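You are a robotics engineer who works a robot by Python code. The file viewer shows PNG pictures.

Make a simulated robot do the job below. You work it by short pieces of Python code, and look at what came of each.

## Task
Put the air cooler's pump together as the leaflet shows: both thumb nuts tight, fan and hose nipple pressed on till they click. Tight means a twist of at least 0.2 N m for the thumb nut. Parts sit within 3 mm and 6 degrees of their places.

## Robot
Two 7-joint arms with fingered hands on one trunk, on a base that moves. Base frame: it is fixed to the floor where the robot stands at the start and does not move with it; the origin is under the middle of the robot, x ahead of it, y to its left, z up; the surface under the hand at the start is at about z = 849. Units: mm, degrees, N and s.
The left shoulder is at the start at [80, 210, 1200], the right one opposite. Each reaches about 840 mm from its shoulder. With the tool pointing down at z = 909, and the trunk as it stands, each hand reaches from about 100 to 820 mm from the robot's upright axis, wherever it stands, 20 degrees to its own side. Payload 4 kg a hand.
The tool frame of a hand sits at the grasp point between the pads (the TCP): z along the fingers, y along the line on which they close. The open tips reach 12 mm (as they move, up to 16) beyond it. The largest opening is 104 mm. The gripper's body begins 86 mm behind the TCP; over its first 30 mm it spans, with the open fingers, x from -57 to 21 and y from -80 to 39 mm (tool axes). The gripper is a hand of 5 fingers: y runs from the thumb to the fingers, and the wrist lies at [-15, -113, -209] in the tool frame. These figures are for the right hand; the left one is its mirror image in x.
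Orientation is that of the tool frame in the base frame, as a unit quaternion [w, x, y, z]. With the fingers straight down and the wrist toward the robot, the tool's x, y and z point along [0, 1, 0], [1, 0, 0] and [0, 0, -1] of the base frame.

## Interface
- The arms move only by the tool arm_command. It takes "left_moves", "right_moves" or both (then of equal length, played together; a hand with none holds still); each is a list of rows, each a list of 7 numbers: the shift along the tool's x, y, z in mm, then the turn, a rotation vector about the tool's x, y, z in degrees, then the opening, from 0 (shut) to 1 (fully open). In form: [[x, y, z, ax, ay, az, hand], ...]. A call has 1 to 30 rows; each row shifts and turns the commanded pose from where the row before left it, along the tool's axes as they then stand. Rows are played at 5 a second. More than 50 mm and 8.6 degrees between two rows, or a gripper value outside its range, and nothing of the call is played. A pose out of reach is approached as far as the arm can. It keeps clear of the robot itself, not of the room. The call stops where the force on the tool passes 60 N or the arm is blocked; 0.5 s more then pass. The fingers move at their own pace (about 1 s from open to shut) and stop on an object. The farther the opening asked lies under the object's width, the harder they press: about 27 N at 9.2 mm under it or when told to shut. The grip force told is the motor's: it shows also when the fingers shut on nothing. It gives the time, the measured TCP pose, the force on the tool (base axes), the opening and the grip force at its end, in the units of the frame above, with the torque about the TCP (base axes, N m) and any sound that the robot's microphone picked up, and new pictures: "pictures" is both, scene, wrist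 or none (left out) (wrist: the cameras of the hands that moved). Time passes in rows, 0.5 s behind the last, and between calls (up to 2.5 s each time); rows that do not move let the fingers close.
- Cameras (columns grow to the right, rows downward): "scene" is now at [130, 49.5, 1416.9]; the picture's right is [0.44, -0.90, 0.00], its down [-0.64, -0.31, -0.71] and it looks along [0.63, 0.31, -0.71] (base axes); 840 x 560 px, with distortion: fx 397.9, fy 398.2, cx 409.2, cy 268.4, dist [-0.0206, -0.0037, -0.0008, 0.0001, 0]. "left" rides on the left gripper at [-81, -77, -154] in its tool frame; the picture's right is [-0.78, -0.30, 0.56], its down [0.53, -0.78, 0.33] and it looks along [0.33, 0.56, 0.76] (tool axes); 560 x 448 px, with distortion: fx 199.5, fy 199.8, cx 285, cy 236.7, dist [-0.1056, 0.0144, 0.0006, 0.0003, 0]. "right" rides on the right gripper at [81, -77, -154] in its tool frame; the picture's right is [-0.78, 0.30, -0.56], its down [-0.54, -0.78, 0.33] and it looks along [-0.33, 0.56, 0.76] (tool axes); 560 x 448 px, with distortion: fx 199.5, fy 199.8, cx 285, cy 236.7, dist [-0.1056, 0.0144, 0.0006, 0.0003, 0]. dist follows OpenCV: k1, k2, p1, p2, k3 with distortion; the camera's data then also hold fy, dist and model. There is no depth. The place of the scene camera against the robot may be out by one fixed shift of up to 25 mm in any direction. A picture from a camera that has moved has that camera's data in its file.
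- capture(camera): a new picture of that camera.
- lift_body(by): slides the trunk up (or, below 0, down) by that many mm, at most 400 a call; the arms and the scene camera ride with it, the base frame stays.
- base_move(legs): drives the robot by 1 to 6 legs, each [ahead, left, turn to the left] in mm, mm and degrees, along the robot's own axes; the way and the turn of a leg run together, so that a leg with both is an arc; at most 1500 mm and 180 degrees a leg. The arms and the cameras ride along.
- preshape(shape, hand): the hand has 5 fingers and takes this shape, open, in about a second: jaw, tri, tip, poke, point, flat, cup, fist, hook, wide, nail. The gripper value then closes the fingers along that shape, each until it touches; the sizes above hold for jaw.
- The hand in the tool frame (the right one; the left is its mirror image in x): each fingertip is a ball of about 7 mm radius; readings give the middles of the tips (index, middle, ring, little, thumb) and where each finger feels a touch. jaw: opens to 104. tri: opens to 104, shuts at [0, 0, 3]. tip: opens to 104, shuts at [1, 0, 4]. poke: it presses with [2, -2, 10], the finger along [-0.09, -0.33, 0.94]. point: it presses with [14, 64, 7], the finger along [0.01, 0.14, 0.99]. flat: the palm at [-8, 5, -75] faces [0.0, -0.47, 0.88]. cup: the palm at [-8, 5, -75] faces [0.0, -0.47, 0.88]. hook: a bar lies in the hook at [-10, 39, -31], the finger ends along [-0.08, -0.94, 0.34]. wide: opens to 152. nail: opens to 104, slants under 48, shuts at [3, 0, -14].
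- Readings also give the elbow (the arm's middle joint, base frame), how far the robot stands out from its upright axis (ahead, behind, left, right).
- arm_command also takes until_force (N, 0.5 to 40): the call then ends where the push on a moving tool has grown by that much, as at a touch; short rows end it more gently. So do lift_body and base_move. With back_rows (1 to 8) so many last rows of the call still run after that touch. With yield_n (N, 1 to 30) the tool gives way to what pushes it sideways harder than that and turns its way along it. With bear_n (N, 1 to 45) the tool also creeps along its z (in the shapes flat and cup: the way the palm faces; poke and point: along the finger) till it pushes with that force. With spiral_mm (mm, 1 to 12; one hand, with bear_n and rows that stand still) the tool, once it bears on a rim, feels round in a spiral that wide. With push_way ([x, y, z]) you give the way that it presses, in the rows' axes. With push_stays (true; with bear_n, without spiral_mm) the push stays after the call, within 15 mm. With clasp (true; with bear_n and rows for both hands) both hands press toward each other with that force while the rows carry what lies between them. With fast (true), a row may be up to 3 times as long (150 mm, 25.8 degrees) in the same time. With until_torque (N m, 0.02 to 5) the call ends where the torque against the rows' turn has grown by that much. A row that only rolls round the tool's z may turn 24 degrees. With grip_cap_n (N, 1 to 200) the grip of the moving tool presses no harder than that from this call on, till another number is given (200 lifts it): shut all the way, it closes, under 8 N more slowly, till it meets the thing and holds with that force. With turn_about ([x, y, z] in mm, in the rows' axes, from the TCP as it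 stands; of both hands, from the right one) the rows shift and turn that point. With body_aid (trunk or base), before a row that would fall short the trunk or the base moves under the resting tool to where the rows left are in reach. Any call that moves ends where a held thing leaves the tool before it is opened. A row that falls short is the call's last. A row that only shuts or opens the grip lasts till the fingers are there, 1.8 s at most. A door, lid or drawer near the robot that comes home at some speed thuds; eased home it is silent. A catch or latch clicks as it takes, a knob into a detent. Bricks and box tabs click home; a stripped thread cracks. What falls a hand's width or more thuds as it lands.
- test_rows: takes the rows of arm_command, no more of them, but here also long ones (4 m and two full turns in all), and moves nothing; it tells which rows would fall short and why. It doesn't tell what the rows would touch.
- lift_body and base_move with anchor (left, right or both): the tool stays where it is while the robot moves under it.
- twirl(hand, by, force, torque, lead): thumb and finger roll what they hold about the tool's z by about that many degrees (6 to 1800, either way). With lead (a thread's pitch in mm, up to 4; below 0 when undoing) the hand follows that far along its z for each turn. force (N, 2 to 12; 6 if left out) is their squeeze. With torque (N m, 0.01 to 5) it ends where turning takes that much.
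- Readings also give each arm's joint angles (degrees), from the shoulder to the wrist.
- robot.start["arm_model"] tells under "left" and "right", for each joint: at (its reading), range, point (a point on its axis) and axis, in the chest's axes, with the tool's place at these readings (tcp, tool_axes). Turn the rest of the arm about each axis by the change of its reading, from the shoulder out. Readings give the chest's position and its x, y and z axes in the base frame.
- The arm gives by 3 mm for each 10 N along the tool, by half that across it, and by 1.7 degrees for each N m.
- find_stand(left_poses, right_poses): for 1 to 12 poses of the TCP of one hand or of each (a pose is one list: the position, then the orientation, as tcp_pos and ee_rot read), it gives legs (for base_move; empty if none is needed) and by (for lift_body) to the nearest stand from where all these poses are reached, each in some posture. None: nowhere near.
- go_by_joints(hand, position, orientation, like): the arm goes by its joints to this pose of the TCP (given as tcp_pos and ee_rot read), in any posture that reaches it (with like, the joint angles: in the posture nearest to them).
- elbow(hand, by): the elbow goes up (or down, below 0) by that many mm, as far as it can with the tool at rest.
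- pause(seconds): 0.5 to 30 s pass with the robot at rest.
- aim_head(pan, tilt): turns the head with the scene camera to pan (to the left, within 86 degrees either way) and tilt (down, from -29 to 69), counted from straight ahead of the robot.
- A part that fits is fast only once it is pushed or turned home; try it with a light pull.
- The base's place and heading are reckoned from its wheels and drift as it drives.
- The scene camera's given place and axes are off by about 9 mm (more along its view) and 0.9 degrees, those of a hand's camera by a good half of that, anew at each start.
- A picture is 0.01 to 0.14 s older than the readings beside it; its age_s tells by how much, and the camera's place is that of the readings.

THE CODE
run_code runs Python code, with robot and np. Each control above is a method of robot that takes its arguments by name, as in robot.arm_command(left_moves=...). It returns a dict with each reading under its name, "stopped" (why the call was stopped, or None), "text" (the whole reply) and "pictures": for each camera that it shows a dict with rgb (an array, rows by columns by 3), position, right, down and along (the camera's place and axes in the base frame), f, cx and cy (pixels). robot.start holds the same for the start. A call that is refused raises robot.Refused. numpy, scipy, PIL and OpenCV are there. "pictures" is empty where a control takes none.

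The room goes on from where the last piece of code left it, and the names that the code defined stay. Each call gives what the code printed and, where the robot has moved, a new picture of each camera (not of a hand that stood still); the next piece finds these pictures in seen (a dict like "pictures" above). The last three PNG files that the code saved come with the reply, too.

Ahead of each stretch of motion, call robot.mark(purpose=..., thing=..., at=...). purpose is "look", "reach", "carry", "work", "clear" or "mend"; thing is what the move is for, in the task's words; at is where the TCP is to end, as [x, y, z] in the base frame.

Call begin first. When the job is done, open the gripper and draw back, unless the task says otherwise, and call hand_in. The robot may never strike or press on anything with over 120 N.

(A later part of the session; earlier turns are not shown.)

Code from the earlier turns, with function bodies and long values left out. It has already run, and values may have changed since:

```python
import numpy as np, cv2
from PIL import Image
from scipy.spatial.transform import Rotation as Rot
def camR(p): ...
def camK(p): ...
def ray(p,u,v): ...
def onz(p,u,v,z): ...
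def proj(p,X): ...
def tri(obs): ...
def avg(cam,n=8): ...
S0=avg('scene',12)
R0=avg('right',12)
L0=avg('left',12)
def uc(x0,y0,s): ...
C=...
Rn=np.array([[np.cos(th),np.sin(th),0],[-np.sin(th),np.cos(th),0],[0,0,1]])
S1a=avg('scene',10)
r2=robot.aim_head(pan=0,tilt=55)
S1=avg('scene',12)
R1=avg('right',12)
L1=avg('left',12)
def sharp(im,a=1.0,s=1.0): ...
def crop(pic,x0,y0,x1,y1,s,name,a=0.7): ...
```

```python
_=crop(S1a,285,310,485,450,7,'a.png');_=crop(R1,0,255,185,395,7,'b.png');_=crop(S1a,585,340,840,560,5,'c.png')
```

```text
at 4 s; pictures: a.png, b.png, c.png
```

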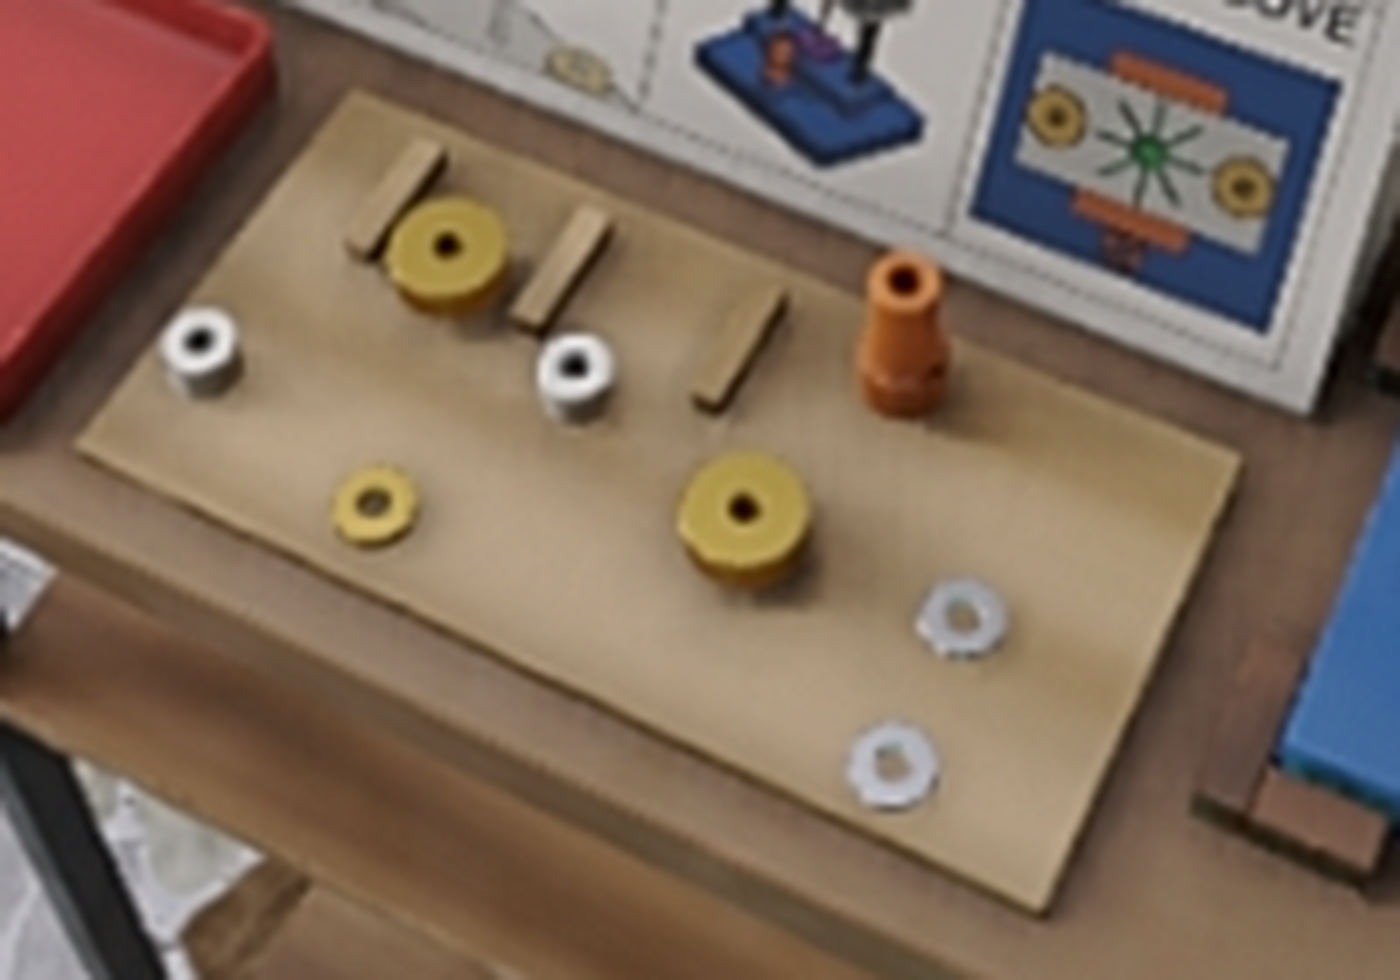

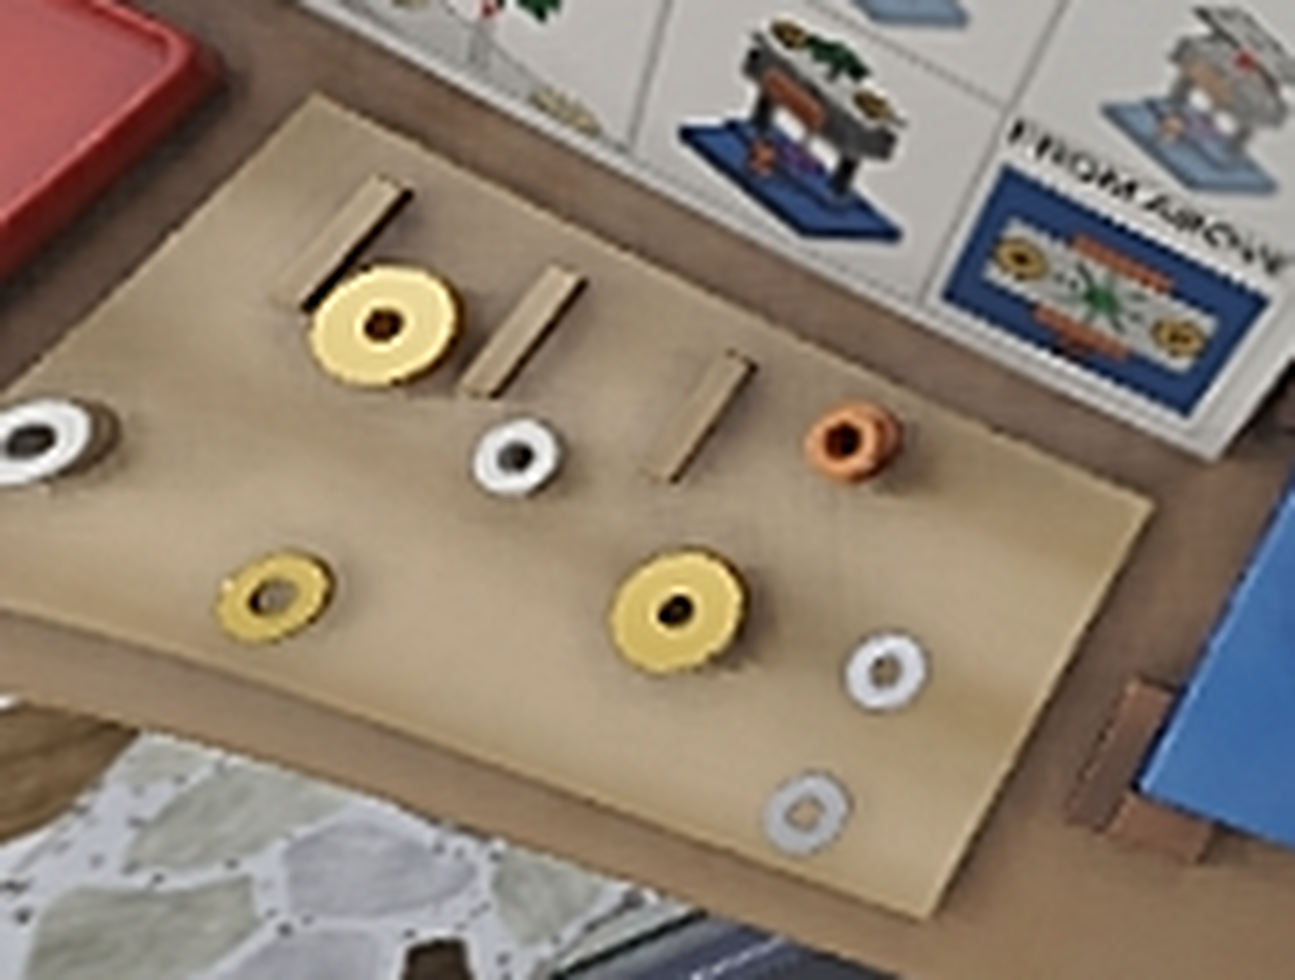

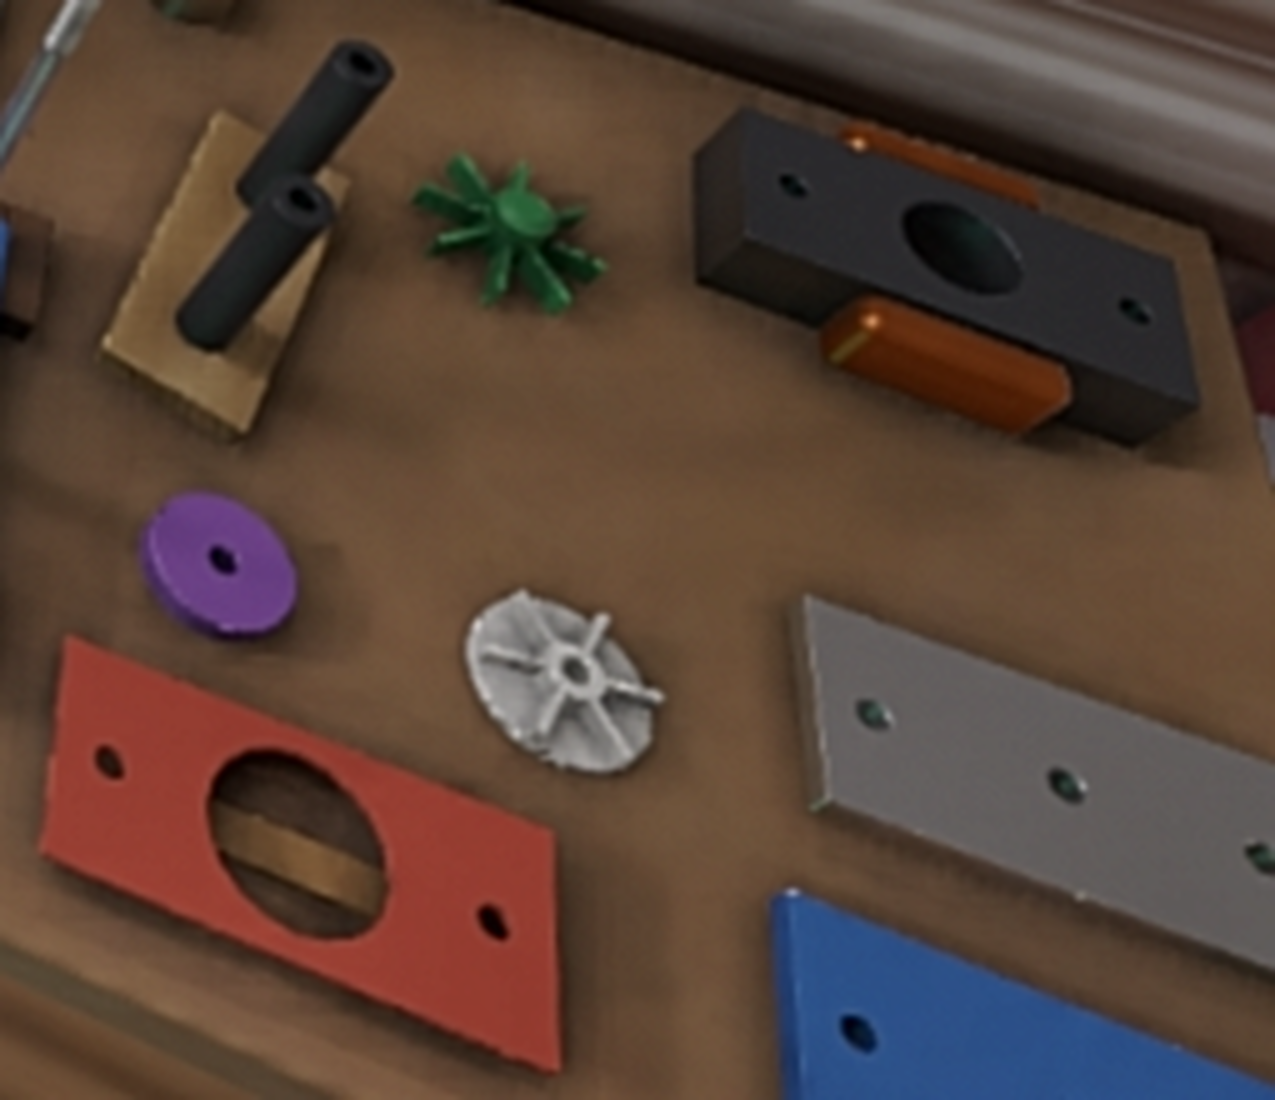

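```python
from scipy.optimize import least_squares
V={'S0':(S0,'scene',0),'R0':(R0,'right',0),'L0':(L0,'left',0),'S1a':(S1a,'scene',1),'S1':(S1,'scene',1),'R1':(R1,'right',1),'L1':(L1,'left',1)}
OBS={}
def add(view,f,sig=0.35,**kw):
    for k,(a,b) in kw.items(): OBS[(view,k)]=(*(f(a,b) if f else (a,b)),sig)
for k,o in C.items():
    for vn,q in zip(('S0','R0','L0'),o):
        if q is not None: OBS[(vn,k)]=(*q,0.8 if k.startswith('rod') or k.startswith('b') and k[1]!='l' else 0.45)
add('S0',uc(100,240,5),sp1=(573,239),sp2=(808,192),nut1=(714,157),nut2=(924,229),bw=(705,291),w1=(1062,253),w2=(1038,326),nip=(987,85),brdFL=(512,317),brdFR=(1139,362),brdBR=(1204,146))
add('R0',uc(0,120,4),w1=(81,423),w2=(37,498),brdFR=(147,543),brdBR=(249,329),spig=(429,448))
add('L0',uc(220,40,4),0.5,sp1=(216,913),sp2=(264,795),nut1=(212,832),nut2=(325,747),bw=(285,866),w1=(376,692),w2=(414,717),nip=(271,677),brdFR=(466,680))
f=uc(325,180,7)
add('S1',f,h1=(323,304),h2=(497,305),h3=(671,305),rotor=(946,109),tube2=(1111,190),tube1=(1080,373),purple=(1119,821),red1=(1049,1091),bFL=(130,1010),bFR=(819,1015),bBL=(178,539),bBR=(797,539),hFL=(265,387),hBL=(279,226),hFR=(729,391))
add('S1',f,0.7,rodL=(181,183),rodC=(438,111),rodR=(705,183),spig=(470,886))
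f=uc(455,180,6)
add('S1',f,red2=(485,927),bl1=(800,887),bl2=(978,886),bl3=(1155,885),g1=(761,607),g2=(923,605),g3=(1086,603),imp=(507,674),st1=(599,152),st2=(898,161),stC=(749,156),fan=(377,264),
    rBL=(52,834),rBR=(519,823),rFL=(76,1046),rFR=(566,1030),gBL=(686,526),gBR=(1101,520),gFL=(735,700),gFR=(1168,690),cBL=(724,792),cBR=(1174,791),cFL=(769,991),cFR=(1246,987),
    sBL=(543,95),sBR=(921,106),sFL=(569,215),sFR=(962,228))
f=uc(145,270,7)
add('S1',f,sp1=(164,450),sp2=(585,317),nut1=(406,255),nut2=(804,379),bw=(423,528),w1=(1061,390),w2=(1037,546),nip=(883,104),brdFL=(72,605),brdFR=(1222,614),brdBR=(1286,143),brdBL=(252,144),lfBR=(1337,88))
f=uc(455,300,6)
add('S1a',f,h2=(566,192),h3=(724,249),rotor=(1043,163),tube2=(1213,315),tube1=(1144,480),purple=(1047,912),bFL=(80,705),bFR=(697,975),bBL=(239,301),bBR=(792,513),hFR=(756,344))
add('S1a',f,0.7,rodL=(409,67),rodC=(666,89),rodR=(886,228),spig=(409,722))
f=uc(285,310,7)
add('S1a',f,sp1=(199,341),sp2=(574,367),nut1=(447,245),nut2=(744,509),bw=(374,503),w1=(962,616),w2=(893,763),nip=(904,280),brdFL=(76,442),brdFR=(1046,909),brdBR=(1243,459),brdBL=(356,89),lfBR=(1312,414))
f=uc(585,340,5)
add('S1a',f,red1=(109,762),red2=(493,922),bl1=(858,1033),g1=(875,714),g2=(1067,786),g3=(1263,859),imp=(575,669),st1=(794,186),st2=(1135,310),stC=(963,248),fan=(525,211),rBL=(68,634),rBR=(555,832),rFL=(41,848),rFR=(560,1070),gBL=(807,596),gFL=(830,800),cBL=(793,891),sBL=(748,107),sBR=(1171,259),sFL=(746,235),sFR=(1199,403))
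f=uc(150,260,7)
add('R1',f,h1=(501,133),h2=(612,193),h3=(715,247),rotor=(938,207),red1=(660,1000),red2=(890,1051),bl1=(1070,1048),bl2=(1158,1067),bl3=(1240,1086),g1=(1148,814),g2=(1226,838),g3=(1298,860),imp=(993,831),bFL=(92,751),bFR=(553,911),bBL=(312,334),bBR=(703,514),hFL=(432,186),hBL=(509,49),hFR=(719,335),rBL=(657,897),rBR=(946,970),rFL=(594,1088),rFR=(899,1150))
add('R1',f,0.7,rodL=(458,651),rodC=(698,742),rodR=(843,792),spig=(367,815),purple=(786,791))
f=uc(0,255,7)
add('R1',f,sp1=(30,440),sp2=(516,457),nut1=(382,325),nut2=(676,610),bw=(273,596),w1=(885,671),w2=(806,813),nip=(843,441),brdFR=(929,917),brdBR=(1153,505),brdBL=(315,91),lfBR=(1213,462))
f=uc(350,0,5)
add('L1',f,0.45,h2=(413,457),h3=(490,403),rotor=(546,238),sp1=(100,1135),sp2=(224,976),nut1=(121,1009),nut2=(357,927),bw=(238,1095),w1=(459,867),w2=(524,922),nip=(303,795),brdFR=(637,888),brdBR=(436,731),brdFL=(113,1213),bFL=(624,750),bFR=(990,513),bBL=(411,602),lfBR=(427,696))
add('L1',f,0.8,rodL=(640,163),spig=(781,563))
add('S1',None,0.7,lfTR=(317.5,67.5)); add('S1a',None,0.7,lfTR=(530,171),lfTL=(279,116)); add('R1',None,0.7,lfTR=(259,207)); add('L1',None,0.7,lfTL=(199,150)); add('S0',None,0.7,lfTR=(348,99),lfTL=(129,94)); add('L0',None,0.7,lfTR=(218,110))
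CAL={}
def corr(p,cam,stand=1,vn=None,cal=None):
    cal=cal or CAL; q=dict(p); R=camR(p); o=np.array(p['position'],float)
    e=cal[cam]; o=o+R@e[:3]; R=R@Rot.from_rotvec(np.radians(e[3:])).as_matrix()
    if cam=='scene': o=o+Rot.from_euler('z',20.7*stand,degrees=True).apply(cal['shift'])
    if stand==0:
        d=cal['odo']; Q=Rot.from_euler('z',d[2],degrees=True).as_matrix(); o=Q@o+[d[0],d[1],0]; R=Q@R
    if vn is not None and vn in cal:
        e=cal[vn]; o=o+e[:3]; R=Rot.from_rotvec(np.radians(e[3:])).as_matrix()@R
    q['position']=o; q['right'],q['down'],q['along']=R.T; return q
LM={}; EXTRA=[]
def BA(verbose=True):
    global CAL
    cnt={}
    for (v,k) in OBS: cnt.setdefault(k,[]).append(v)
    names=[k for k in cnt if len(cnt[k])>1]
    blocks=[('scene',[8,8,12,.7,.7,.7]),('right',[4,4,5,.45,.45,.45]),('left',[4,4,5,.45,.45,.45]),('shift',[10,10,10]),('odo',[6,6,.6])]+[(v,[.5,.5,.5,.12,.12,.12]) for v in V]
    x0=[CAL.get(b,np.zeros(len(s))) for b,s in blocks]+[LM[k] if k in LM else tri([(V[v][0],*OBS[(v,k)][:2]) for v in cnt[k]])[0] for k in names]
    x0=np.concatenate(x0); nb=sum(len(s) for b,s in blocks); sig=np.concatenate([s for b,s in blocks])
    idx={k:i for i,k in enumerate(names)}
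    per={v:[k for k in names if (v,k) in OBS] for v in V}
    arr={v:(np.array([idx[k] for k in per[v]],int),np.array([OBS[(v,k)] for k in per[v]]).reshape(-1,3)) for v in V}
    def unpack(x):
        cal={};i=0
        for b,s in blocks: cal[b]=x[i:i+len(s)];i+=len(s)
        return cal,x[nb:].reshape(-1,3)
    def res(x):
        cal,X=unpack(x); out=[]
        for v,(p,cam,st) in V.items():
            ii,o=arr[v]
            if len(ii): out.append(((proj(corr(p,cam,st,v,cal),X[ii])-o[:,:2])/o[:,2:]).ravel())
        out.append(x[:nb]/sig)
        L={k:X[i] for k,i in idx.items()}
        for fn in EXTRA: out.append(np.atleast_1d(fn(L,cal)))
        return np.concatenate(out)
    s=least_squares(res,x0,loss='soft_l1',f_scale=2,max_nfev=40,x_scale='jac')
    cal,X=unpack(s.x); CAL=cal
    for k,i in idx.items(): LM[k]=X[i]
    cov=np.linalg.inv(s.jac.T@s.jac); sd=np.sqrt(np.diag(cov))
    if verbose:
        i=0
        for b,sg in blocks[:5]: print(b,cal[b],'+-',sd[i:i+len(sg)]); i+=len(sg)
        for v,(p,cam,st) in V.items():
            ii,o=arr[v]
            if not len(ii): continue
            e=np.linalg.norm(proj(corr(p,cam,st,v),X[ii])-o[:,:2],axis=1); print(v,'rms %.2f'%np.sqrt(np.mean(e**2)),cal[v],[(per[v][j],round(e[j],1)) for j in np.where(e>0.9)[0]])
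    return {k:sd[nb+3*i:nb+3*i+3] for k,i in idx.items()}
def flat(*ks): return lambda L,c:(np.array([L[k][2] for k in ks])-np.mean([L[k][2] for k in ks]))/0.3
EXTRA=[flat('brdFL','brdFR','brdBR','brdBL'),flat('bFL','bFR','bBL','bBR'),flat('h1','h2','h3','hFL','hBL','hFR','g1','g2','g3','gBL','gFL'),flat('nut1','nut2'),flat('sp1','sp2'),flat('w1','w2'),flat('tube1','tube2'),flat('rodL','rodR'),flat('bl1','bl2','bl3','cBL'),flat('red1','red2','rBL','rBR','rFL','rFR'),flat('st1','st2','stC','sBL','sBR','sFL','sFR')]
SD=BA()
for k in LM: print(k,Rn@LM[k],SD[k])
```

```text
scene [ 7.08  2.47 25.07  1.07 -0.33  0.16] +- [3.43 5.05 6.15 0.16 0.22 0.23]
right [-1.59  1.12  2.77  0.13 -0.08  0.24] +- [3.48 3.19 4.12 0.23 0.19 0.23]
left [ 0.16 -2.39 -7.4  -0.25  0.03  0.41] +- [2.95 3.43 3.91 0.23 0.18 0.25]
shift [ 5.31  5.31 -7.38] +- [5.01 5.11 7.67]
odo [-2.33  1.22  0.06] +- [2.07 3.23 0.11]
S0 rms 0.35 [-0.1  -0.04  0.29 -0.06  0.05  0.01] []
R0 rms 0.35 [ 0.    0.01 -0.06 -0.01 -0.01 -0.02] []
L0 rms 0.60 [ 0.06  0.03  0.13  0.02 -0.04  0.02] [('imp', np.float64(1.5)), ('bBR', np.float64(1.1)), ('lfTR', np.float64(1.7))]
S1a rms 0.39 [ 0.23 -0.05 -0.04 -0.01  0.05  0.02] [('spig', np.float64(1.3)), ('fan', np.float64(1.5)), ('lfTR', np.float64(1.1))]
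S1 rms 0.91 [-0.12  0.37 -0.22 -0.06  0.06 -0.01] [('fan', np.float64(6.4)), ('lfTR', np.float64(1.1))]
R1 rms 0.31 [-0.03 -0.02  0.04  0.03  0.01  0.01] [('spig', np.float64(1.0))]
L1 rms 0.39 [-0.04 -0.09 -0.06 -0.03  0.06 -0.03] [('spig', np.float64(1.1))]
rodL [ 680.06  130.16 1048.64] [4.51 3.44 5.29]
rodC [ 680.47   87.72 1064.4 ] [4.67 3.73 5.17]
rodR [ 680.21   45.82 1048.56] [4.86 4.05 5.3 ]
red1 [607.02 -25.38 873.07] [4.69 4.9  7.27]
red2 [ 609.37 -109.57  873.06] [5.1  5.79 7.27]
bl1 [ 622.07 -187.47  867.9 ] [5.6  6.64 7.37]
bl2 [ 622.43 -229.74  867.88] [5.83 7.15 7.37]
bl3 [ 622.45 -271.85  867.9 ] [6.06 7.66 7.37]
g1 [ 701.39 -197.8   867.59] [6.39 6.53 7.37]
g2 [ 702.34 -239.71  867.53] [6.63 7.01 7.37]
g3 [ 703.12 -281.56  867.55] [6.87 7.51 7.37]
h1 [819.22 130.81 867.52] [6.06 3.52 7.37]
h2 [818.97  88.45 867.54] [6.24 3.69 7.37]
h3 [818.95  46.35 867.51] [6.43 3.94 7.37]
purple [671.4  -46.45 869.19] [5.39 4.95 7.41]
imp [ 679.83 -128.36  870.09] [5.85 5.8  7.37]
tube1 [735.02 -34.71 939.59] [5.92 4.69 6.61]
tube2 [786.53 -46.37 939.63] [6.55 4.71 6.61]
rotor [863.87 -21.04 889.89] [7.29 4.42 7.21]
st1 [ 843.57 -180.64  886.64] [8.03 6.   7.38]
st2 [ 840.44 -264.7   886.58] [8.47 6.96 7.38]
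bFL [621.6  155.62 877.96] [4.1  3.38 7.18]
bFR [621.63  19.84 878.09] [4.61 4.42 7.18]
bBL [738.52 156.24 878.31] [5.13 3.35 7.19]
bBR [738.73  19.74 878.27] [5.72 4.2  7.19]
sp1 [604.6  396.42 877.82] [3.55 3.44 7.18]
sp2 [634.9  320.68 877.87] [3.79 3.15 7.18]
nut1 [647.75 360.79 879.9 ] [3.79 3.35 7.16]
nut2 [620.09 271.86 879.79] [3.79 3.05 7.16]
bw [591.87 344.26 870.14] [3.55 3.17 7.29]
w1 [623.97 224.37 868.05] [3.94 3.1  7.29]
w2 [589.86 223.45 868.1 ] [3.73 3.11 7.29]
nip [668.61 258.94 905.29] [4.12 3.09 6.86]
brdFL [577.07 410.76 866.09] [3.46 3.5  7.32]
brdFR [578.05 185.65 865.92] [3.76 3.27 7.32]
brdBR [684.17 186.72 866.08] [4.53 3.22 7.32]
spig [634.08  88.15 904.25] [4.43 3.82 6.95]
hFL [793.3  142.9  867.48] [5.73 3.45 7.37]
hBL [845.16 142.76 867.56] [6.31 3.53 7.37]
hFR [792.3   33.44 867.46] [6.2  4.05 7.37]
stC [ 841.98 -223.03  886.61] [8.25 6.48 7.39]
fan [ 913.15 -168.77  759.25] [79.64 11.51 81.74]
rBL [633.11 -12.18 873.17] [4.86 4.7  7.27]
rBR [ 636.05 -122.46  873.12] [5.41 5.86 7.27]
rFL [580.85 -13.65 873.02] [4.44 4.86 7.27]
rFR [ 583.99 -123.38  873.17] [4.96 6.03 7.27]
gBL [ 726.96 -184.65  867.53] [6.6  6.31 7.37]
gFL [ 674.22 -185.4   867.55] [6.06 6.47 7.37]
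cBL [ 648.09 -175.79  867.89] [5.79 6.43 7.38]
sBL [ 867.47 -170.19  886.61] [8.28 5.84 7.39]
sBR [ 863.06 -277.59  886.59] [8.83 7.07 7.39]
sFL [ 819.77 -167.03  886.59] [7.67 5.9  7.39]
sFR [ 815.45 -275.55  886.6 ] [8.23 7.16 7.39]
brdBL [683.63 411.48 866.05] [3.96 3.8  7.32]
lfBR [700.24 177.51 865.43] [4.7  3.26 7.39]
lfTR [ 851.35  178.72 1118.91] [6.18 3.47 4.81]
lfTL [ 843.52  587.6  1121.6 ] [5.58 7.41 4.99]
at 4 s; pictures: none, as the robot has not moved
```

```python
del OBS[('S1a','fan')]; del LM['fan']
def qR(q): return Rot.from_quat([q[1],q[2],q[3],q[0]]).as_matrix()
def tipsW(r,h): return np.array(r[h+'_fingertips'])@qR(r[h+'_ee_rot']).T+np.array(r[h+'_tcp_pos'])
def over(p,pts,x0,y0,x1,y1,s,name=None,rad=None,col=(255,0,0),img=None):
    c=(crop(p,x0,y0,x1,y1,s,None) if img is None else img).copy()
    for X in np.atleast_2d(pts):
        u=proj(p,X)[0]; q=(u-[x0,y0]+.5)*s-.5
        if rad:
            o,d=p['position'],X-p['position']; e1=np.cross(d,[0,0,1.]);e1/=np.linalg.norm(e1);e2=np.cross(d,e1);e2/=np.linalg.norm(e2)
            a=np.linspace(0,2*np.pi,40); Q=(proj(p,X+rad*(np.outer(np.cos(a),e1)+np.outer(np.sin(a),e2)))-[x0,y0]+.5)*s-.5
            cv2.polylines(c,[np.int32(Q*16)],True,col,1,cv2.LINE_AA,4)
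        cv2.drawMarker(c,tuple(np.int32(np.round(q))),col,cv2.MARKER_CROSS,8,1)
    if name: Image.fromarray(c).save(name)
    return c
def cv(v): p,cam,st=V[v]; return corr(p,cam,st,v)
def tile(ims,name):
    H=max(i.shape[0] for i in ims); Image.fromarray(np.hstack([np.pad(i,((0,H-i.shape[0]),(0,4),(0,0))) for i in ims])).save(name)
tile([over(cv('S1a'),tipsW(r2,'right'),520,110,650,230,6,rad=7),over(cv('S1a'),tipsW(r2,'left'),50,190,200,330,5,rad=7)],'a.png')
tile([over(cv('R1'),tipsW(r2,'right'),240,190,360,370,6,rad=7),over(cv('L1'),tipsW(r2,'left'),210,190,330,370,6,rad=7)],'b.png')
```

```text
at 4 s; pictures: a.png, b.png
```

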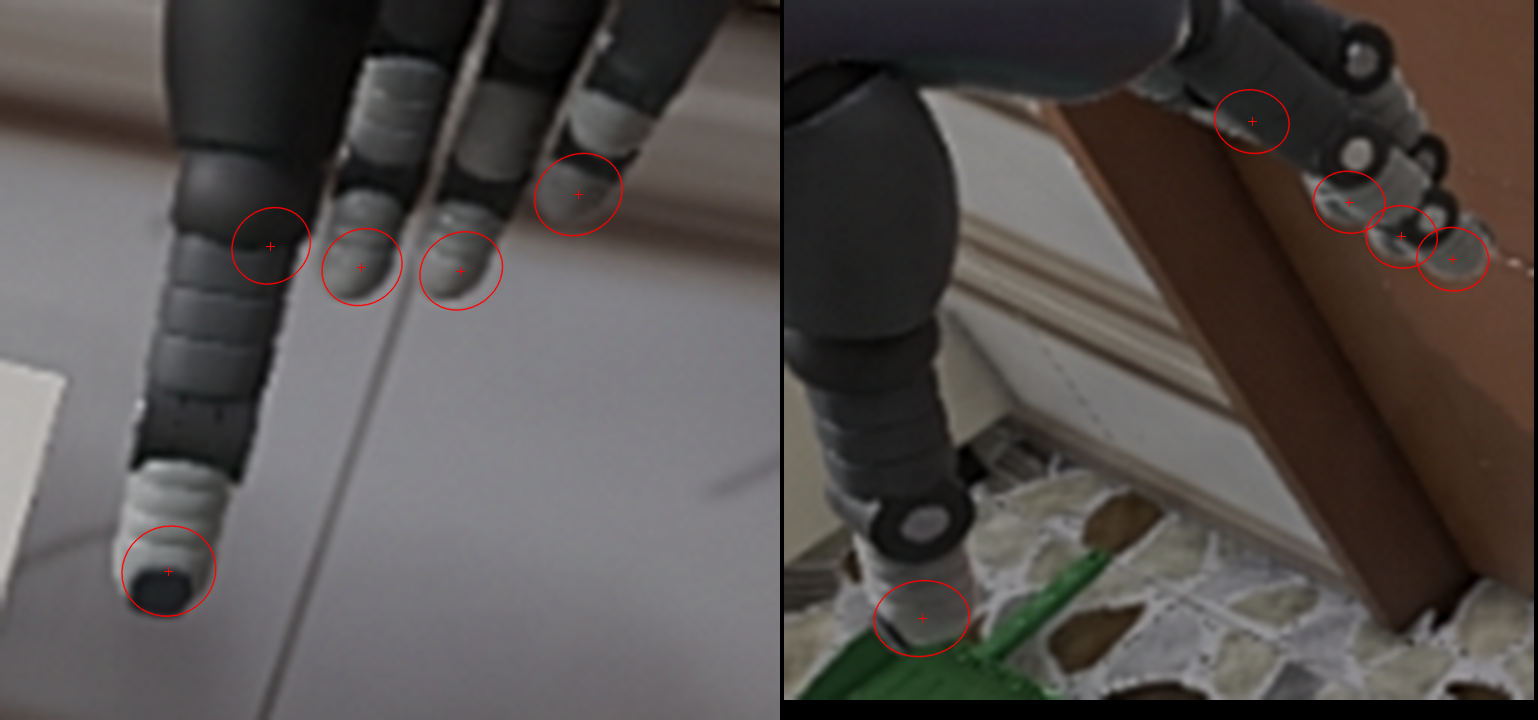

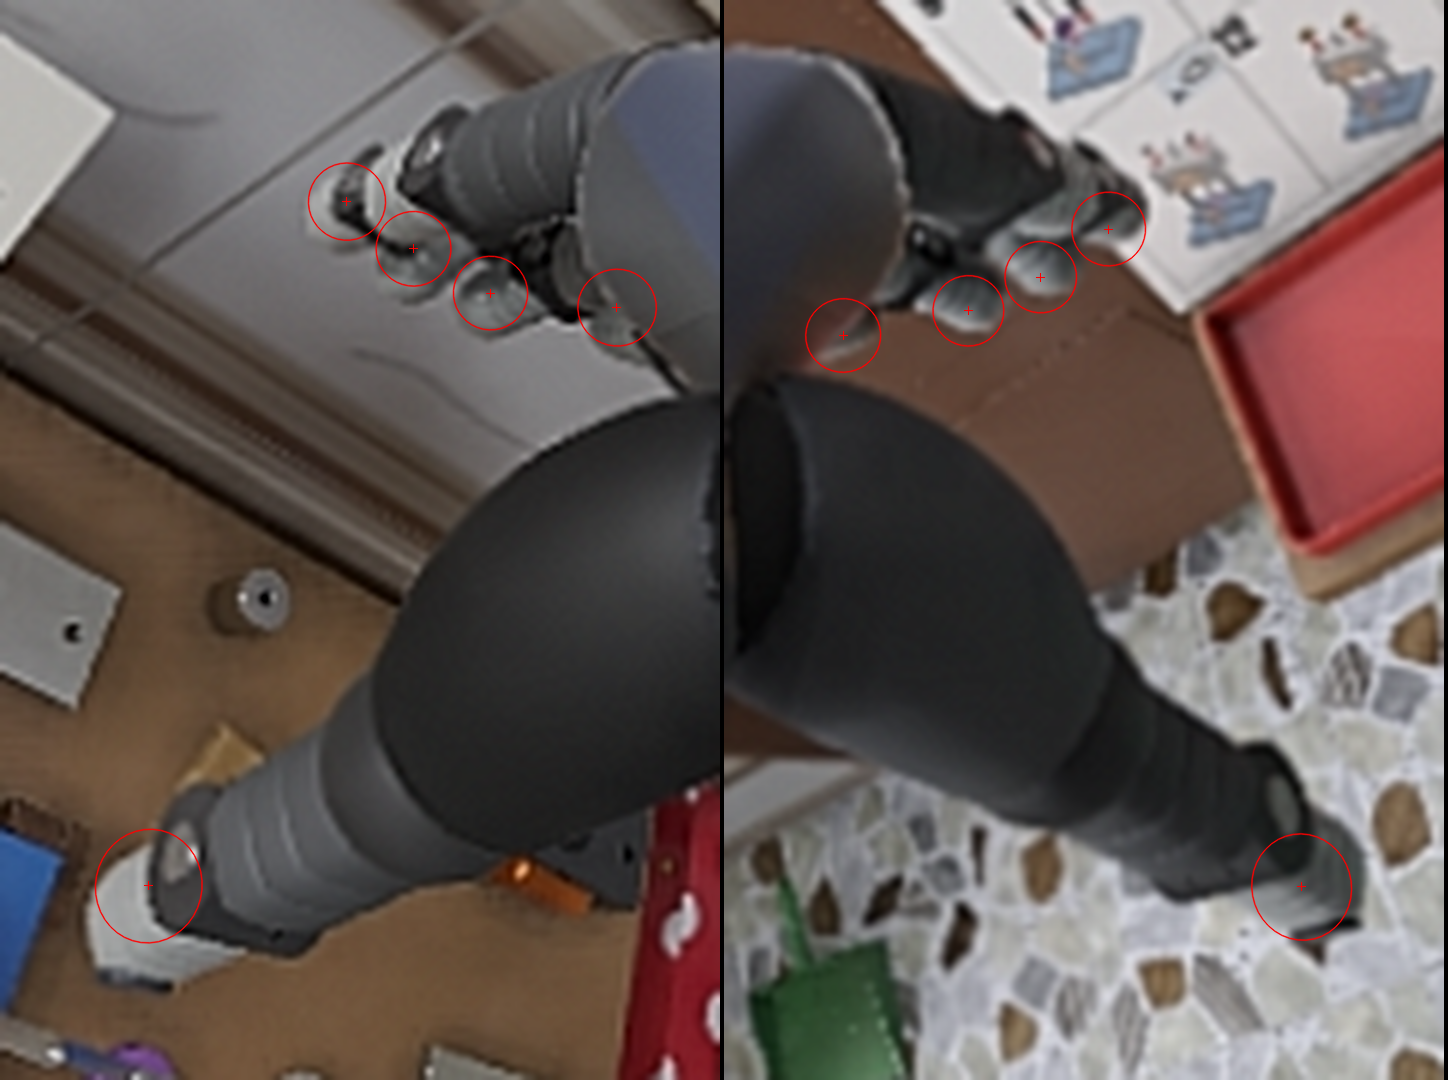

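```python
FIX=[]
def fixtips(v,r,h,f,sig,**kw):
    T=tipsW(r,h)
    for k,(a,b) in kw.items(): FIX.append((v,T[['i','m','r','l','t'].index(k)],np.array(f(a,b)),sig))
fixtips('R1',r2,'right',uc(240,190,6),1.5,i=(345,215),m=(413,268),r=(492,308),t=(143,930))
fixtips('L1',r2,'left',uc(210,190,6),1.5,i=(388,218),m=(316,263),r=(243,298),t=(584,880))
fixtips('S1a',r2,'right',uc(520,110,6),1.2,t=(163,565),m=(358,262),r=(455,264),l=(575,188))
fixtips('S1a',r2,'left',uc(50,190,5),1.2,t=(138,615),i=(668,252))
EXTRA.append(lambda L,cal: np.concatenate([(proj(corr(*V[v],v,cal),X)[0]-u)/s for v,X,u,s in FIX]))
SD=BA()
def T(k): return Rn@LM[k]
for k in ['rodL','rodC','rodR','spig','bw','nip','brdFR','bFL','h2','g2','bl2','red1','red2','purple','imp','stC','tube1','rotor','lfBR','lfTR']: print(k,T(k),SD[k])
AM=robot.start['arm_model']
def FK(h,q):
    m=AM[h]; R=np.eye(3); t=np.zeros(3); pts=[]; axs=[]
    for i in range(7):
        p=R@np.array(m['point'][i])+t; a=R@np.array(m['axis'][i]); a/=np.linalg.norm(a); pts.append(p); axs.append(a)
        Q=Rot.from_rotvec(a*np.radians(q[i]-m['at'][i])).as_matrix(); R=Q@R; t=Q@(t-p)+p
    return R@np.array(m['tcp'])+t, R@np.array(m['tool_axes']).T, np.array(pts), np.array(axs)
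def chest(r): return np.array(r['chest position']),np.array(r['chest axes']).T
for h in ('left','right'):
    p,R,pts,ax=FK(h,r2[h+'_joint angles']); c,A=chest(r2); print(c+A@p,r2[h+'_tcp_pos']); print((Rn@(c+pts@A.T).T).T); print('in tool',(pts-p)@R)
```

```text
Traceback (most recent call last):
  File "code12", line 6, in <module>
    fixtips('R1',r2,'right',uc(240,190,6),1.5,i=(345,215),m=(413,268),r=(492,308),t=(143,930))
    ~~~~~~~^^^^^^^^^^^^^^^^^^^^^^^^^^^^^^^^^^^^^^^^^^^^^^^^^^^^^^^^^^^^^^^^^^^^^^^^^^^^^^^^^^^
TypeError: fixtips() got multiple values for argument 'r'
at 4 s; pictures: none, as the robot has not moved
```

```python
FIX=[]
def fixtips(v,rd,h,f,sig,**kw):
    T_=tipsW(rd,h)
    for k,(a,b) in kw.items(): FIX.append((v,T_[['i','m','r','l','t'].index(k)],np.array(f(a,b)),sig))
fixtips('R1',r2,'right',uc(240,190,6),1.5,i=(345,215),m=(413,268),r=(492,308),t=(143,930))
fixtips('L1',r2,'left',uc(210,190,6),1.5,i=(388,218),m=(316,263),r=(243,298),t=(584,880))
fixtips('S1a',r2,'right',uc(520,110,6),1.2,t=(163,565),m=(358,262),r=(455,264),l=(575,188))
fixtips('S1a',r2,'left',uc(50,190,5),1.2,t=(138,615),i=(668,252))
EXTRA.append(lambda L,cal: np.concatenate([(proj(corr(*V[v],v,cal),X)[0]-u)/s for v,X,u,s in FIX]))
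SD=BA()
def T(k): return Rn@LM[k]
for k in ['rodL','rodC','rodR','spig','bw','nip','brdFR','bFL','h2','g2','bl2','red1','red2','purple','imp','stC','tube1','rotor','lfBR','lfTR']: print(k,T(k),SD[k])
AM=robot.start['arm_model']
def FK(h,q):
    m=AM[h]; R=np.eye(3); t=np.zeros(3); pts=[]; axs=[]
    for i in range(7):
        p=R@np.array(m['point'][i])+t; a=R@np.array(m['axis'][i]); a/=np.linalg.norm(a); pts.append(p); axs.append(a)
        Q=Rot.from_rotvec(a*np.radians(q[i]-m['at'][i])).as_matrix(); R=Q@R; t=Q@(t-p)+p
    return R@np.array(m['tcp'])+t, R@np.array(m['tool_axes']).T, np.array(pts), np.array(axs)
def chest(r): return np.array(r['chest position']),np.array(r['chest axes']).T
for h in ('left','right'):
    p,R,pts,ax=FK(h,r2[h+'_joint angles']); c,A=chest(r2); print(c+A@p,r2[h+'_tcp_pos']); print((Rn@(c+pts@A.T).T).T); print('in tool',(pts-p)@R)
```

```text
scene [ 6.7   1.8  25.94  0.94 -0.42  0.1 ] +- [3.29 4.81 5.93 0.14 0.16 0.12]
right [-1.11 -2.07  6.46  0.14 -0.17  0.15] +- [0.85 0.89 0.98 0.16 0.16 0.14]
left [-0.54 -0.53 -4.97 -0.35 -0.01  0.35] +- [1.01 1.23 1.3  0.19 0.15 0.13]
shift [ 4.66  2.49 -7.46] +- [2.4  3.43 7.37]
odo [-3.69 -1.51  0.05] +- [1.32 1.25 0.11]
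S0 rms 0.34 [-0.1  -0.04  0.31 -0.01 -0.01  0.01] []
R0 rms 0.35 [ 0.03 -0.   -0.06 -0.02 -0.01 -0.01] []
L0 rms 0.60 [ 0.05  0.03  0.15  0.02 -0.04  0.02] [('imp', np.float64(1.5)), ('bBR', np.float64(1.0)), ('lfTR', np.float64(1.7))]
S1a rms 0.34 [ 0.19  0.04 -0.07  0.08  0.02  0.01] [('spig', np.float64(1.3)), ('lfTR', np.float64(1.0))]
S1 rms 0.31 [-0.09  0.04 -0.25 -0.05  0.01 -0.  ] [('lfTR', np.float64(1.1))]
R1 rms 0.30 [0.02 0.02 0.02 0.04 0.02 0.01] [('spig', np.float64(1.0))]
L1 rms 0.40 [-0.05 -0.07 -0.1  -0.02  0.07 -0.03] [('spig', np.float64(1.0))]
rodL [ 684.46  129.2  1042.91] [0.98 0.64 1.22]
rodC [ 684.99   86.11 1058.91] [1.08 0.67 1.29]
rodR [ 684.76   43.61 1042.83] [1.13 0.71 1.24]
spig [637.7   86.57 896.39] [1.1  0.79 2.02]
bw [594.31 346.42 862.02] [0.8  0.99 1.84]
nip [672.4  259.95 897.54] [0.92 0.79 1.69]
brdFR [580.6  185.44 857.63] [0.84 0.71 1.79]
bFL [624.9  155.03 869.7 ] [0.94 0.71 1.79]
h2 [825.32  87.24 858.93] [1.59 0.83 1.9 ]
g2 [ 707.52 -246.04  858.92] [1.78 1.61 1.9 ]
bl2 [ 626.44 -236.07  859.36] [1.65 1.57 2.02]
red1 [610.41 -28.69 864.71] [1.18 0.88 1.86]
red2 [ 612.94 -114.13  864.7 ] [1.34 1.12 1.87]
purple [675.76 -49.94 860.74] [1.54 0.94 2.2 ]
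imp [ 684.48 -133.08  861.58] [1.61 1.19 2.09]
stC [ 847.88 -227.91  879.59] [2.8  1.62 2.44]
tube1 [740.38 -37.94 932.14] [1.76 0.87 1.96]
rotor [871.09 -23.78 881.52] [2.06 0.99 2.09]
lfBR [704.62 177.4  856.99] [1.16 0.75 1.99]
lfTR [ 858.28  178.76 1114.14] [1.91 1.05 1.51]
[ 293.29  633.89 1113.53] [295.7, 638.1, 1112.6]
[[ 296.    269.   1269.23]
 [ 295.95  269.   1199.23]
 [ 279.21  349.79 1163.29]
 [ 230.47  529.57 1064.31]
 [ 278.57  508.62 1147.26]
 [ 382.68  506.38 1322.64]
 [ 424.75  506.41 1266.74]]
in tool [[-221.72 -201.52 -155.19]
 [-221.54 -201.58  -85.18]
 [-140.57 -217.87  -49.45]
 [  39.75 -265.6    49.04]
 [  18.31 -217.6   -33.83]
 [  15.03 -113.47 -209.17]
 [  14.96  -71.41 -153.27]]
[ 667.07  391.9  1174.21] [668.7, 395.6, 1173.6]
[[ 297.62 -150.98 1269.16]
 [ 297.57 -150.99 1199.16]
 [ 384.31 -146.31 1222.94]
 [ 589.18 -154.19 1272.43]
 [ 595.45  -62.33 1306.21]
 [ 648.52  118.84 1383.44]
 [ 690.63  118.93 1327.49]]
in tool [[-284.16 -464.9   -95.01]
 [-284.18 -464.94  -25.01]
 [-279.68 -378.19  -48.78]
 [-287.96 -173.34  -98.29]
 [-196.1  -166.89 -132.04]
 [ -15.01 -113.47 -209.23]
 [ -15.03  -71.36 -153.29]]
at 4 s; pictures: none, as the robot has not moved
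```

```python
from scipy.spatial.transform import Slerp
from scipy.ndimage import gaussian_filter1d
Rb=np.array([[0,1,0],[1,0,0],[0,0,-1.]])
def RT(yaw=0,ty=0,tx=0): return Rot.from_euler('z',yaw,degrees=True).as_matrix()@Rb@Rot.from_euler('y',ty,degrees=True).as_matrix()@Rot.from_euler('x',tx,degrees=True).as_matrix()
last=r2
def pose(h,r=None):
    r=r or last; return Rn@np.array(r[h+'_tcp_pos']),Rn@qR(r[h+'_ee_rot'])
def W(p): return [round(float(a),1) for a in Rn.T@np.array(p,float)]
OP={'left':1.0,'right':1.0}
def ang(R):
    y=np.degrees(np.arctan2(R[1,1],R[0,1])); e=Rot.from_matrix(RT(y).T@R).as_rotvec(degrees=True); return np.array([y,e[1],e[0]])
def show(r,hs=('left','right'),tips=True):
    global last; last=r
    print('t=%.1f stopped=%s'%(r['time'],r['stopped']))
    for h in hs:
        p,R=pose(h,r); print(h,'T',p,'yaw,ty,tx',ang(R),'F',Rn@np.array(r[h+'_contact_force']),'M',Rn@np.array(r[h+'_moment']),'open',r[h+'_opening'],'grip',r[h+'_gripper_force'],r[h+'_shape'])
        if tips: print('  tips',r[h+'_fingertips'],'q',r[h+'_joint angles'],'elb',Rn@np.array(r[h+'_elbow']))
    known=('time','left_tcp','left_ee','left_contact_force:','left_moment','left_open','left_grip','left_shape','left_fingertips','left_joint','left_elbow','right_tcp','right_ee','right_contact_force:','right_moment','right_open','right_grip','right_shape','right_fingertips','right_joint','right_elbow','trunk','robot x','stands','chest','head')
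    for ln in r['text'].split('\n'):
        if not ln.startswith(known): print('  >>',ln)
    return r
def plan(h,wps,v=40,w=7.5,n=None,blend=18,start=None,ease=2):
    """wps: (pos,R or None,opening mm or None); smooth rows through them"""
    p0,R0_=start or pose(h); Ps=[p0];Rs=[R0_];Os=[OP[h]]
    for q in wps:
        q=list(q)+[None]*(3-len(q)); Ps.append(np.array(q[0],float)); Rs.append(Rs[-1] if q[1] is None else q[1]); Os.append(Os[-1] if q[2] is None else q[2]/104)
    Ps=np.array(Ps); RR=Rot.from_matrix(np.array(Rs))
    d=[max(np.linalg.norm(Ps[i+1]-Ps[i])/v,np.degrees((RR[i].inv()*RR[i+1]).magnitude())/w,1e-3) for i in range(len(Ps)-1)]
    s=np.r_[0,np.cumsum(d)]; L=s[-1]; N=2000; ss=np.linspace(0,L,N)
    P=np.c_[[np.interp(ss,s,Ps[:,i]) for i in range(3)]].T
    if len(Ps)>2 and blend:
        sg=max(1,min(blend/v/2,L/8)/L*N); m=int(4*sg)+1
        Pp=np.r_[2*P[0]-P[m:0:-1],P,2*P[-1]-P[-2:-m-2:-1]]; P=gaussian_filter1d(Pp,sg,axis=0)[m:-m]
    if n is None: n=max(1,int(np.ceil(L+(ease if L>1 else L*ease*0.9))))
    e=min(ease,(n-1)/2.); tt=(np.arange(n*20)+.5)/20; vel=np.minimum(1,np.minimum(tt,n-tt)/e) if e>0 else np.ones_like(tt)
    cs=np.r_[0,np.cumsum(vel)][::20]; cs=np.clip(cs/cs[-1]*L,0,L)
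    Pk=np.c_[[np.interp(cs,ss,P[:,i]) for i in range(3)]].T; Pk[0]=Ps[0]; Pk[-1]=Ps[-1]; Rk=Slerp(s,RR)(cs); Ok=np.interp(cs,s,Os)
    rows=[]
    for i in range(n):
        rows.append([float(a) for a in (*Rk[i].inv().apply(Pk[i+1]-Pk[i]),*(Rk[i].inv()*Rk[i+1]).as_rotvec(degrees=True),np.clip(Ok[i+1],0,1))])
    return rows
def still(h,n=1,op=None): return [[0,0,0,0,0,0,OP[h] if op is None else op/104] for i in range(n)]
def run(left=None,right=None,tips=True,**kw):
    if left and right:
        n=max(len(left),len(right)); left=left+[[0]*6+[left[-1][6]]]*(n-len(left)); right=right+[[0]*6+[right[-1][6]]]*(n-len(right))
    a={}
    if left: a['left_moves']=left
    if right: a['right_moves']=right
    r=robot.arm_command(**a,**kw)
    if left: OP['left']=left[-1][6]
    if right: OP['right']=right[-1][6]
    return show(r,[h for h,x in (('left',left),('right',right)) if x],tips)
def test(left=None,right=None):
    if left and right:
        n=max(len(left),len(right)); left=left+[[0]*6+[left[-1][6]]]*(n-len(left)); right=right+[[0]*6+[right[-1][6]]]*(n-len(right))
    a={}
    if left: a['left_moves']=left
    if right: a['right_moves']=right
    print(len(left or right),'rows:',robot.test_rows(**a)['text'][:600])
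def shape(h,s):
    r=robot.preshape(shape=s,hand=h); OP[h]=1.0; return show(r,[h])
robot.mark(purpose="reach",thing="brass washer",at=W([594.3,346.4,862]))
shape('left','nail'); shape('right','nail')
lrows=plan('left',[((590,352,1000),RT(-35),40),((594.3,346.4,900),RT(-35),29)])
rrows=plan('right',[((740,30,1174),RT(15),None),((690,-125,1090),RT(40),60),((684.5,-133,1020),RT(45),47)])
test(lrows,rrows)
```

```text
t=4.6 stopped=None
left T [ 499.92  494.61 1112.6 ] yaw,ty,tx [ 0.17 -0.22  0.12] F [-0.13 -0.91  0.4 ] M [-0.02  0.01  0.01] open 103.5 grip 0.1 nail
  tips [[-1.1, 57.5, 2.5], [8.7, -2.6, -46.1], [24.7, -8.0, -50.2], [37.1, -9.3, -56.4], [0.2, -60.3, 2.6]] q [-78.5, -66.5, 146.2, 116.6, 87.4, -112.3, 1.0] elb [ 230.05  529.92 1065.5 ]
t=5.5 stopped=None
right T [ 764.68  137.07 1173.6 ] yaw,ty,tx [ 0.23 -0.07  0.09] F [ 0.35  0.08 -0.1 ] M [-0.   -0.03 -0.01] open 103.5 grip 0.1 nail
  tips [[-0.1, 58.1, 2.9], [-9.3, -3.8, -45.3], [-24.8, -7.1, -51.6], [-36.9, -9.0, -55.8], [0.5, -59.3, 1.8]] q [-2.9, 105.3, -72.0, 66.6, 62.0, -98.3, 63.8] elb [ 585.81 -152.59 1270.3 ]
12 rows: every row is in reach
left fingertips at the last pose, as now bent (base frame): [[492.0, 515.0, 899.0], [434.0, 540.0, 948.0], [435.0, 556.0, 956.0], [437.0, 567.0, 962.0], [377.0, 545.0, 899.0]]
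right fingertips at the last pose, as now bent (base frame): [[711.0, 165.0, 1018.0], [693.0, 105.0, 1067.0], [707.0, 96.0, 1073.0], [717.0, 89.0, 1077.0], [662.0, 59.0, 1019.0]]
at 5 s; pictures: scene
```

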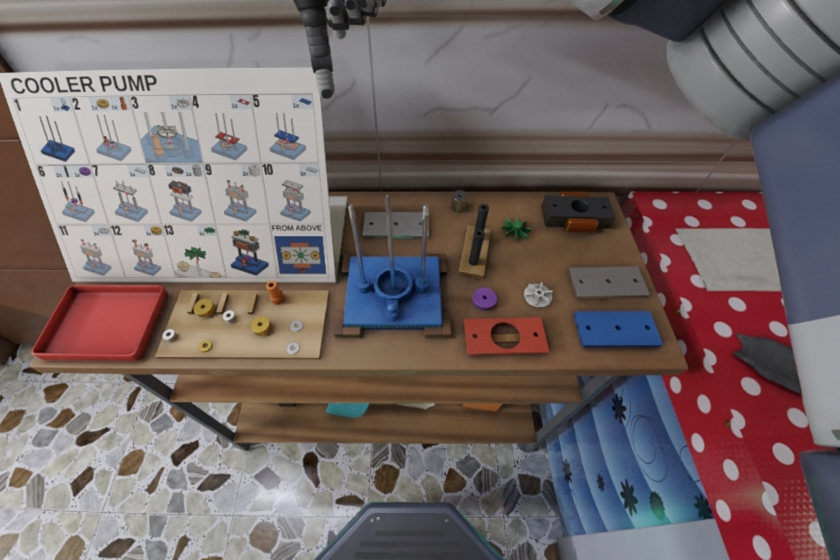

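```python
robot.mark(purpose="reach",thing="brass washer (left hand), impeller (right hand)",at=W([594.3,346.4,900]))
r3=run(lrows,rrows)
def snap(name,cam,n=6):
    p=avg(cam,n); V[name]=(p,cam,1); RD[name]=last; return p
RD={}
snap('L2','left');snap('R2','right');snap('S2','scene')
def lmview(v,name,s=2,box=None,keys=None):
    p=cv(v); H,Wd=p['rgb'].shape[:2]; x0,y0,x1,y1=box or (0,0,Wd,H)
    c=crop(p,x0,y0,x1,y1,s,None).copy()
    for k in (keys or LM):
        X=LM[k]
        d=(X-p['position'])@camR(p)
        if d[2]<20 or np.hypot(d[0],d[1])/d[2]>2.6: continue
        q=(proj(p,X)[0]-[x0,y0]+.5)*s-.5
        if 0<=q[0]<c.shape[1] and 0<=q[1]<c.shape[0]:
            cv2.circle(c,tuple(np.int32(np.round(q*16))),24,(255,0,255),-1,cv2.LINE_AA,4); cv2.putText(c,k,(int(q[0])+8,int(q[1])-8),0,0.4,(255,255,0),1,cv2.LINE_AA)
    if name: Image.fromarray(c).save(name)
    return c
lmview('L2','a.png',2.5);lmview('R2','b.png',2.5);
```

```text
t=9.0 stopped=None
left T [593.72 344.04 901.3 ] yaw,ty,tx [-34.99   0.04  -0.32] F [-0.27 -0.43 -0.2 ] M [ 0.   -0.02  0.01] open 29.6 grip 0.0 nail
  tips [[-2.0, 22.0, -14.2], [9.9, -3.5, -46.9], [25.2, -6.1, -55.3], [35.7, -7.7, -62.5], [-2.5, -23.0, -15.3]] q [-80.5, -37.7, 98.9, 118.0, 62.1, -84.7, -29.2] elb [248.65 445.29 960.8 ]
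right T [ 683.06 -135.92 1020.1 ] yaw,ty,tx [44.84  0.11  0.02] F [0.39 0.18 0.3 ] M [-0.01  0.04  0.01] open 47.2 grip 0.0 nail
  tips [[1.3, 31.2, -13.6], [-9.0, -3.1, -47.3], [-25.0, -6.7, -55.8], [-36.0, -8.1, -62.4], [1.4, -30.6, -14.5]] q [60.7, 66.9, -64.1, 107.2, 77.8, -83.1, -7.1] elb [ 418.03 -396.44 1073.8 ]
  >> left joints allow a turn about the tool's z of: [70.0, -80.0]
  >> right joints allow a turn about the tool's z of: [170.0, -160.0]
at 9 s; pictures: scene, right, left, a.png, b.png
```

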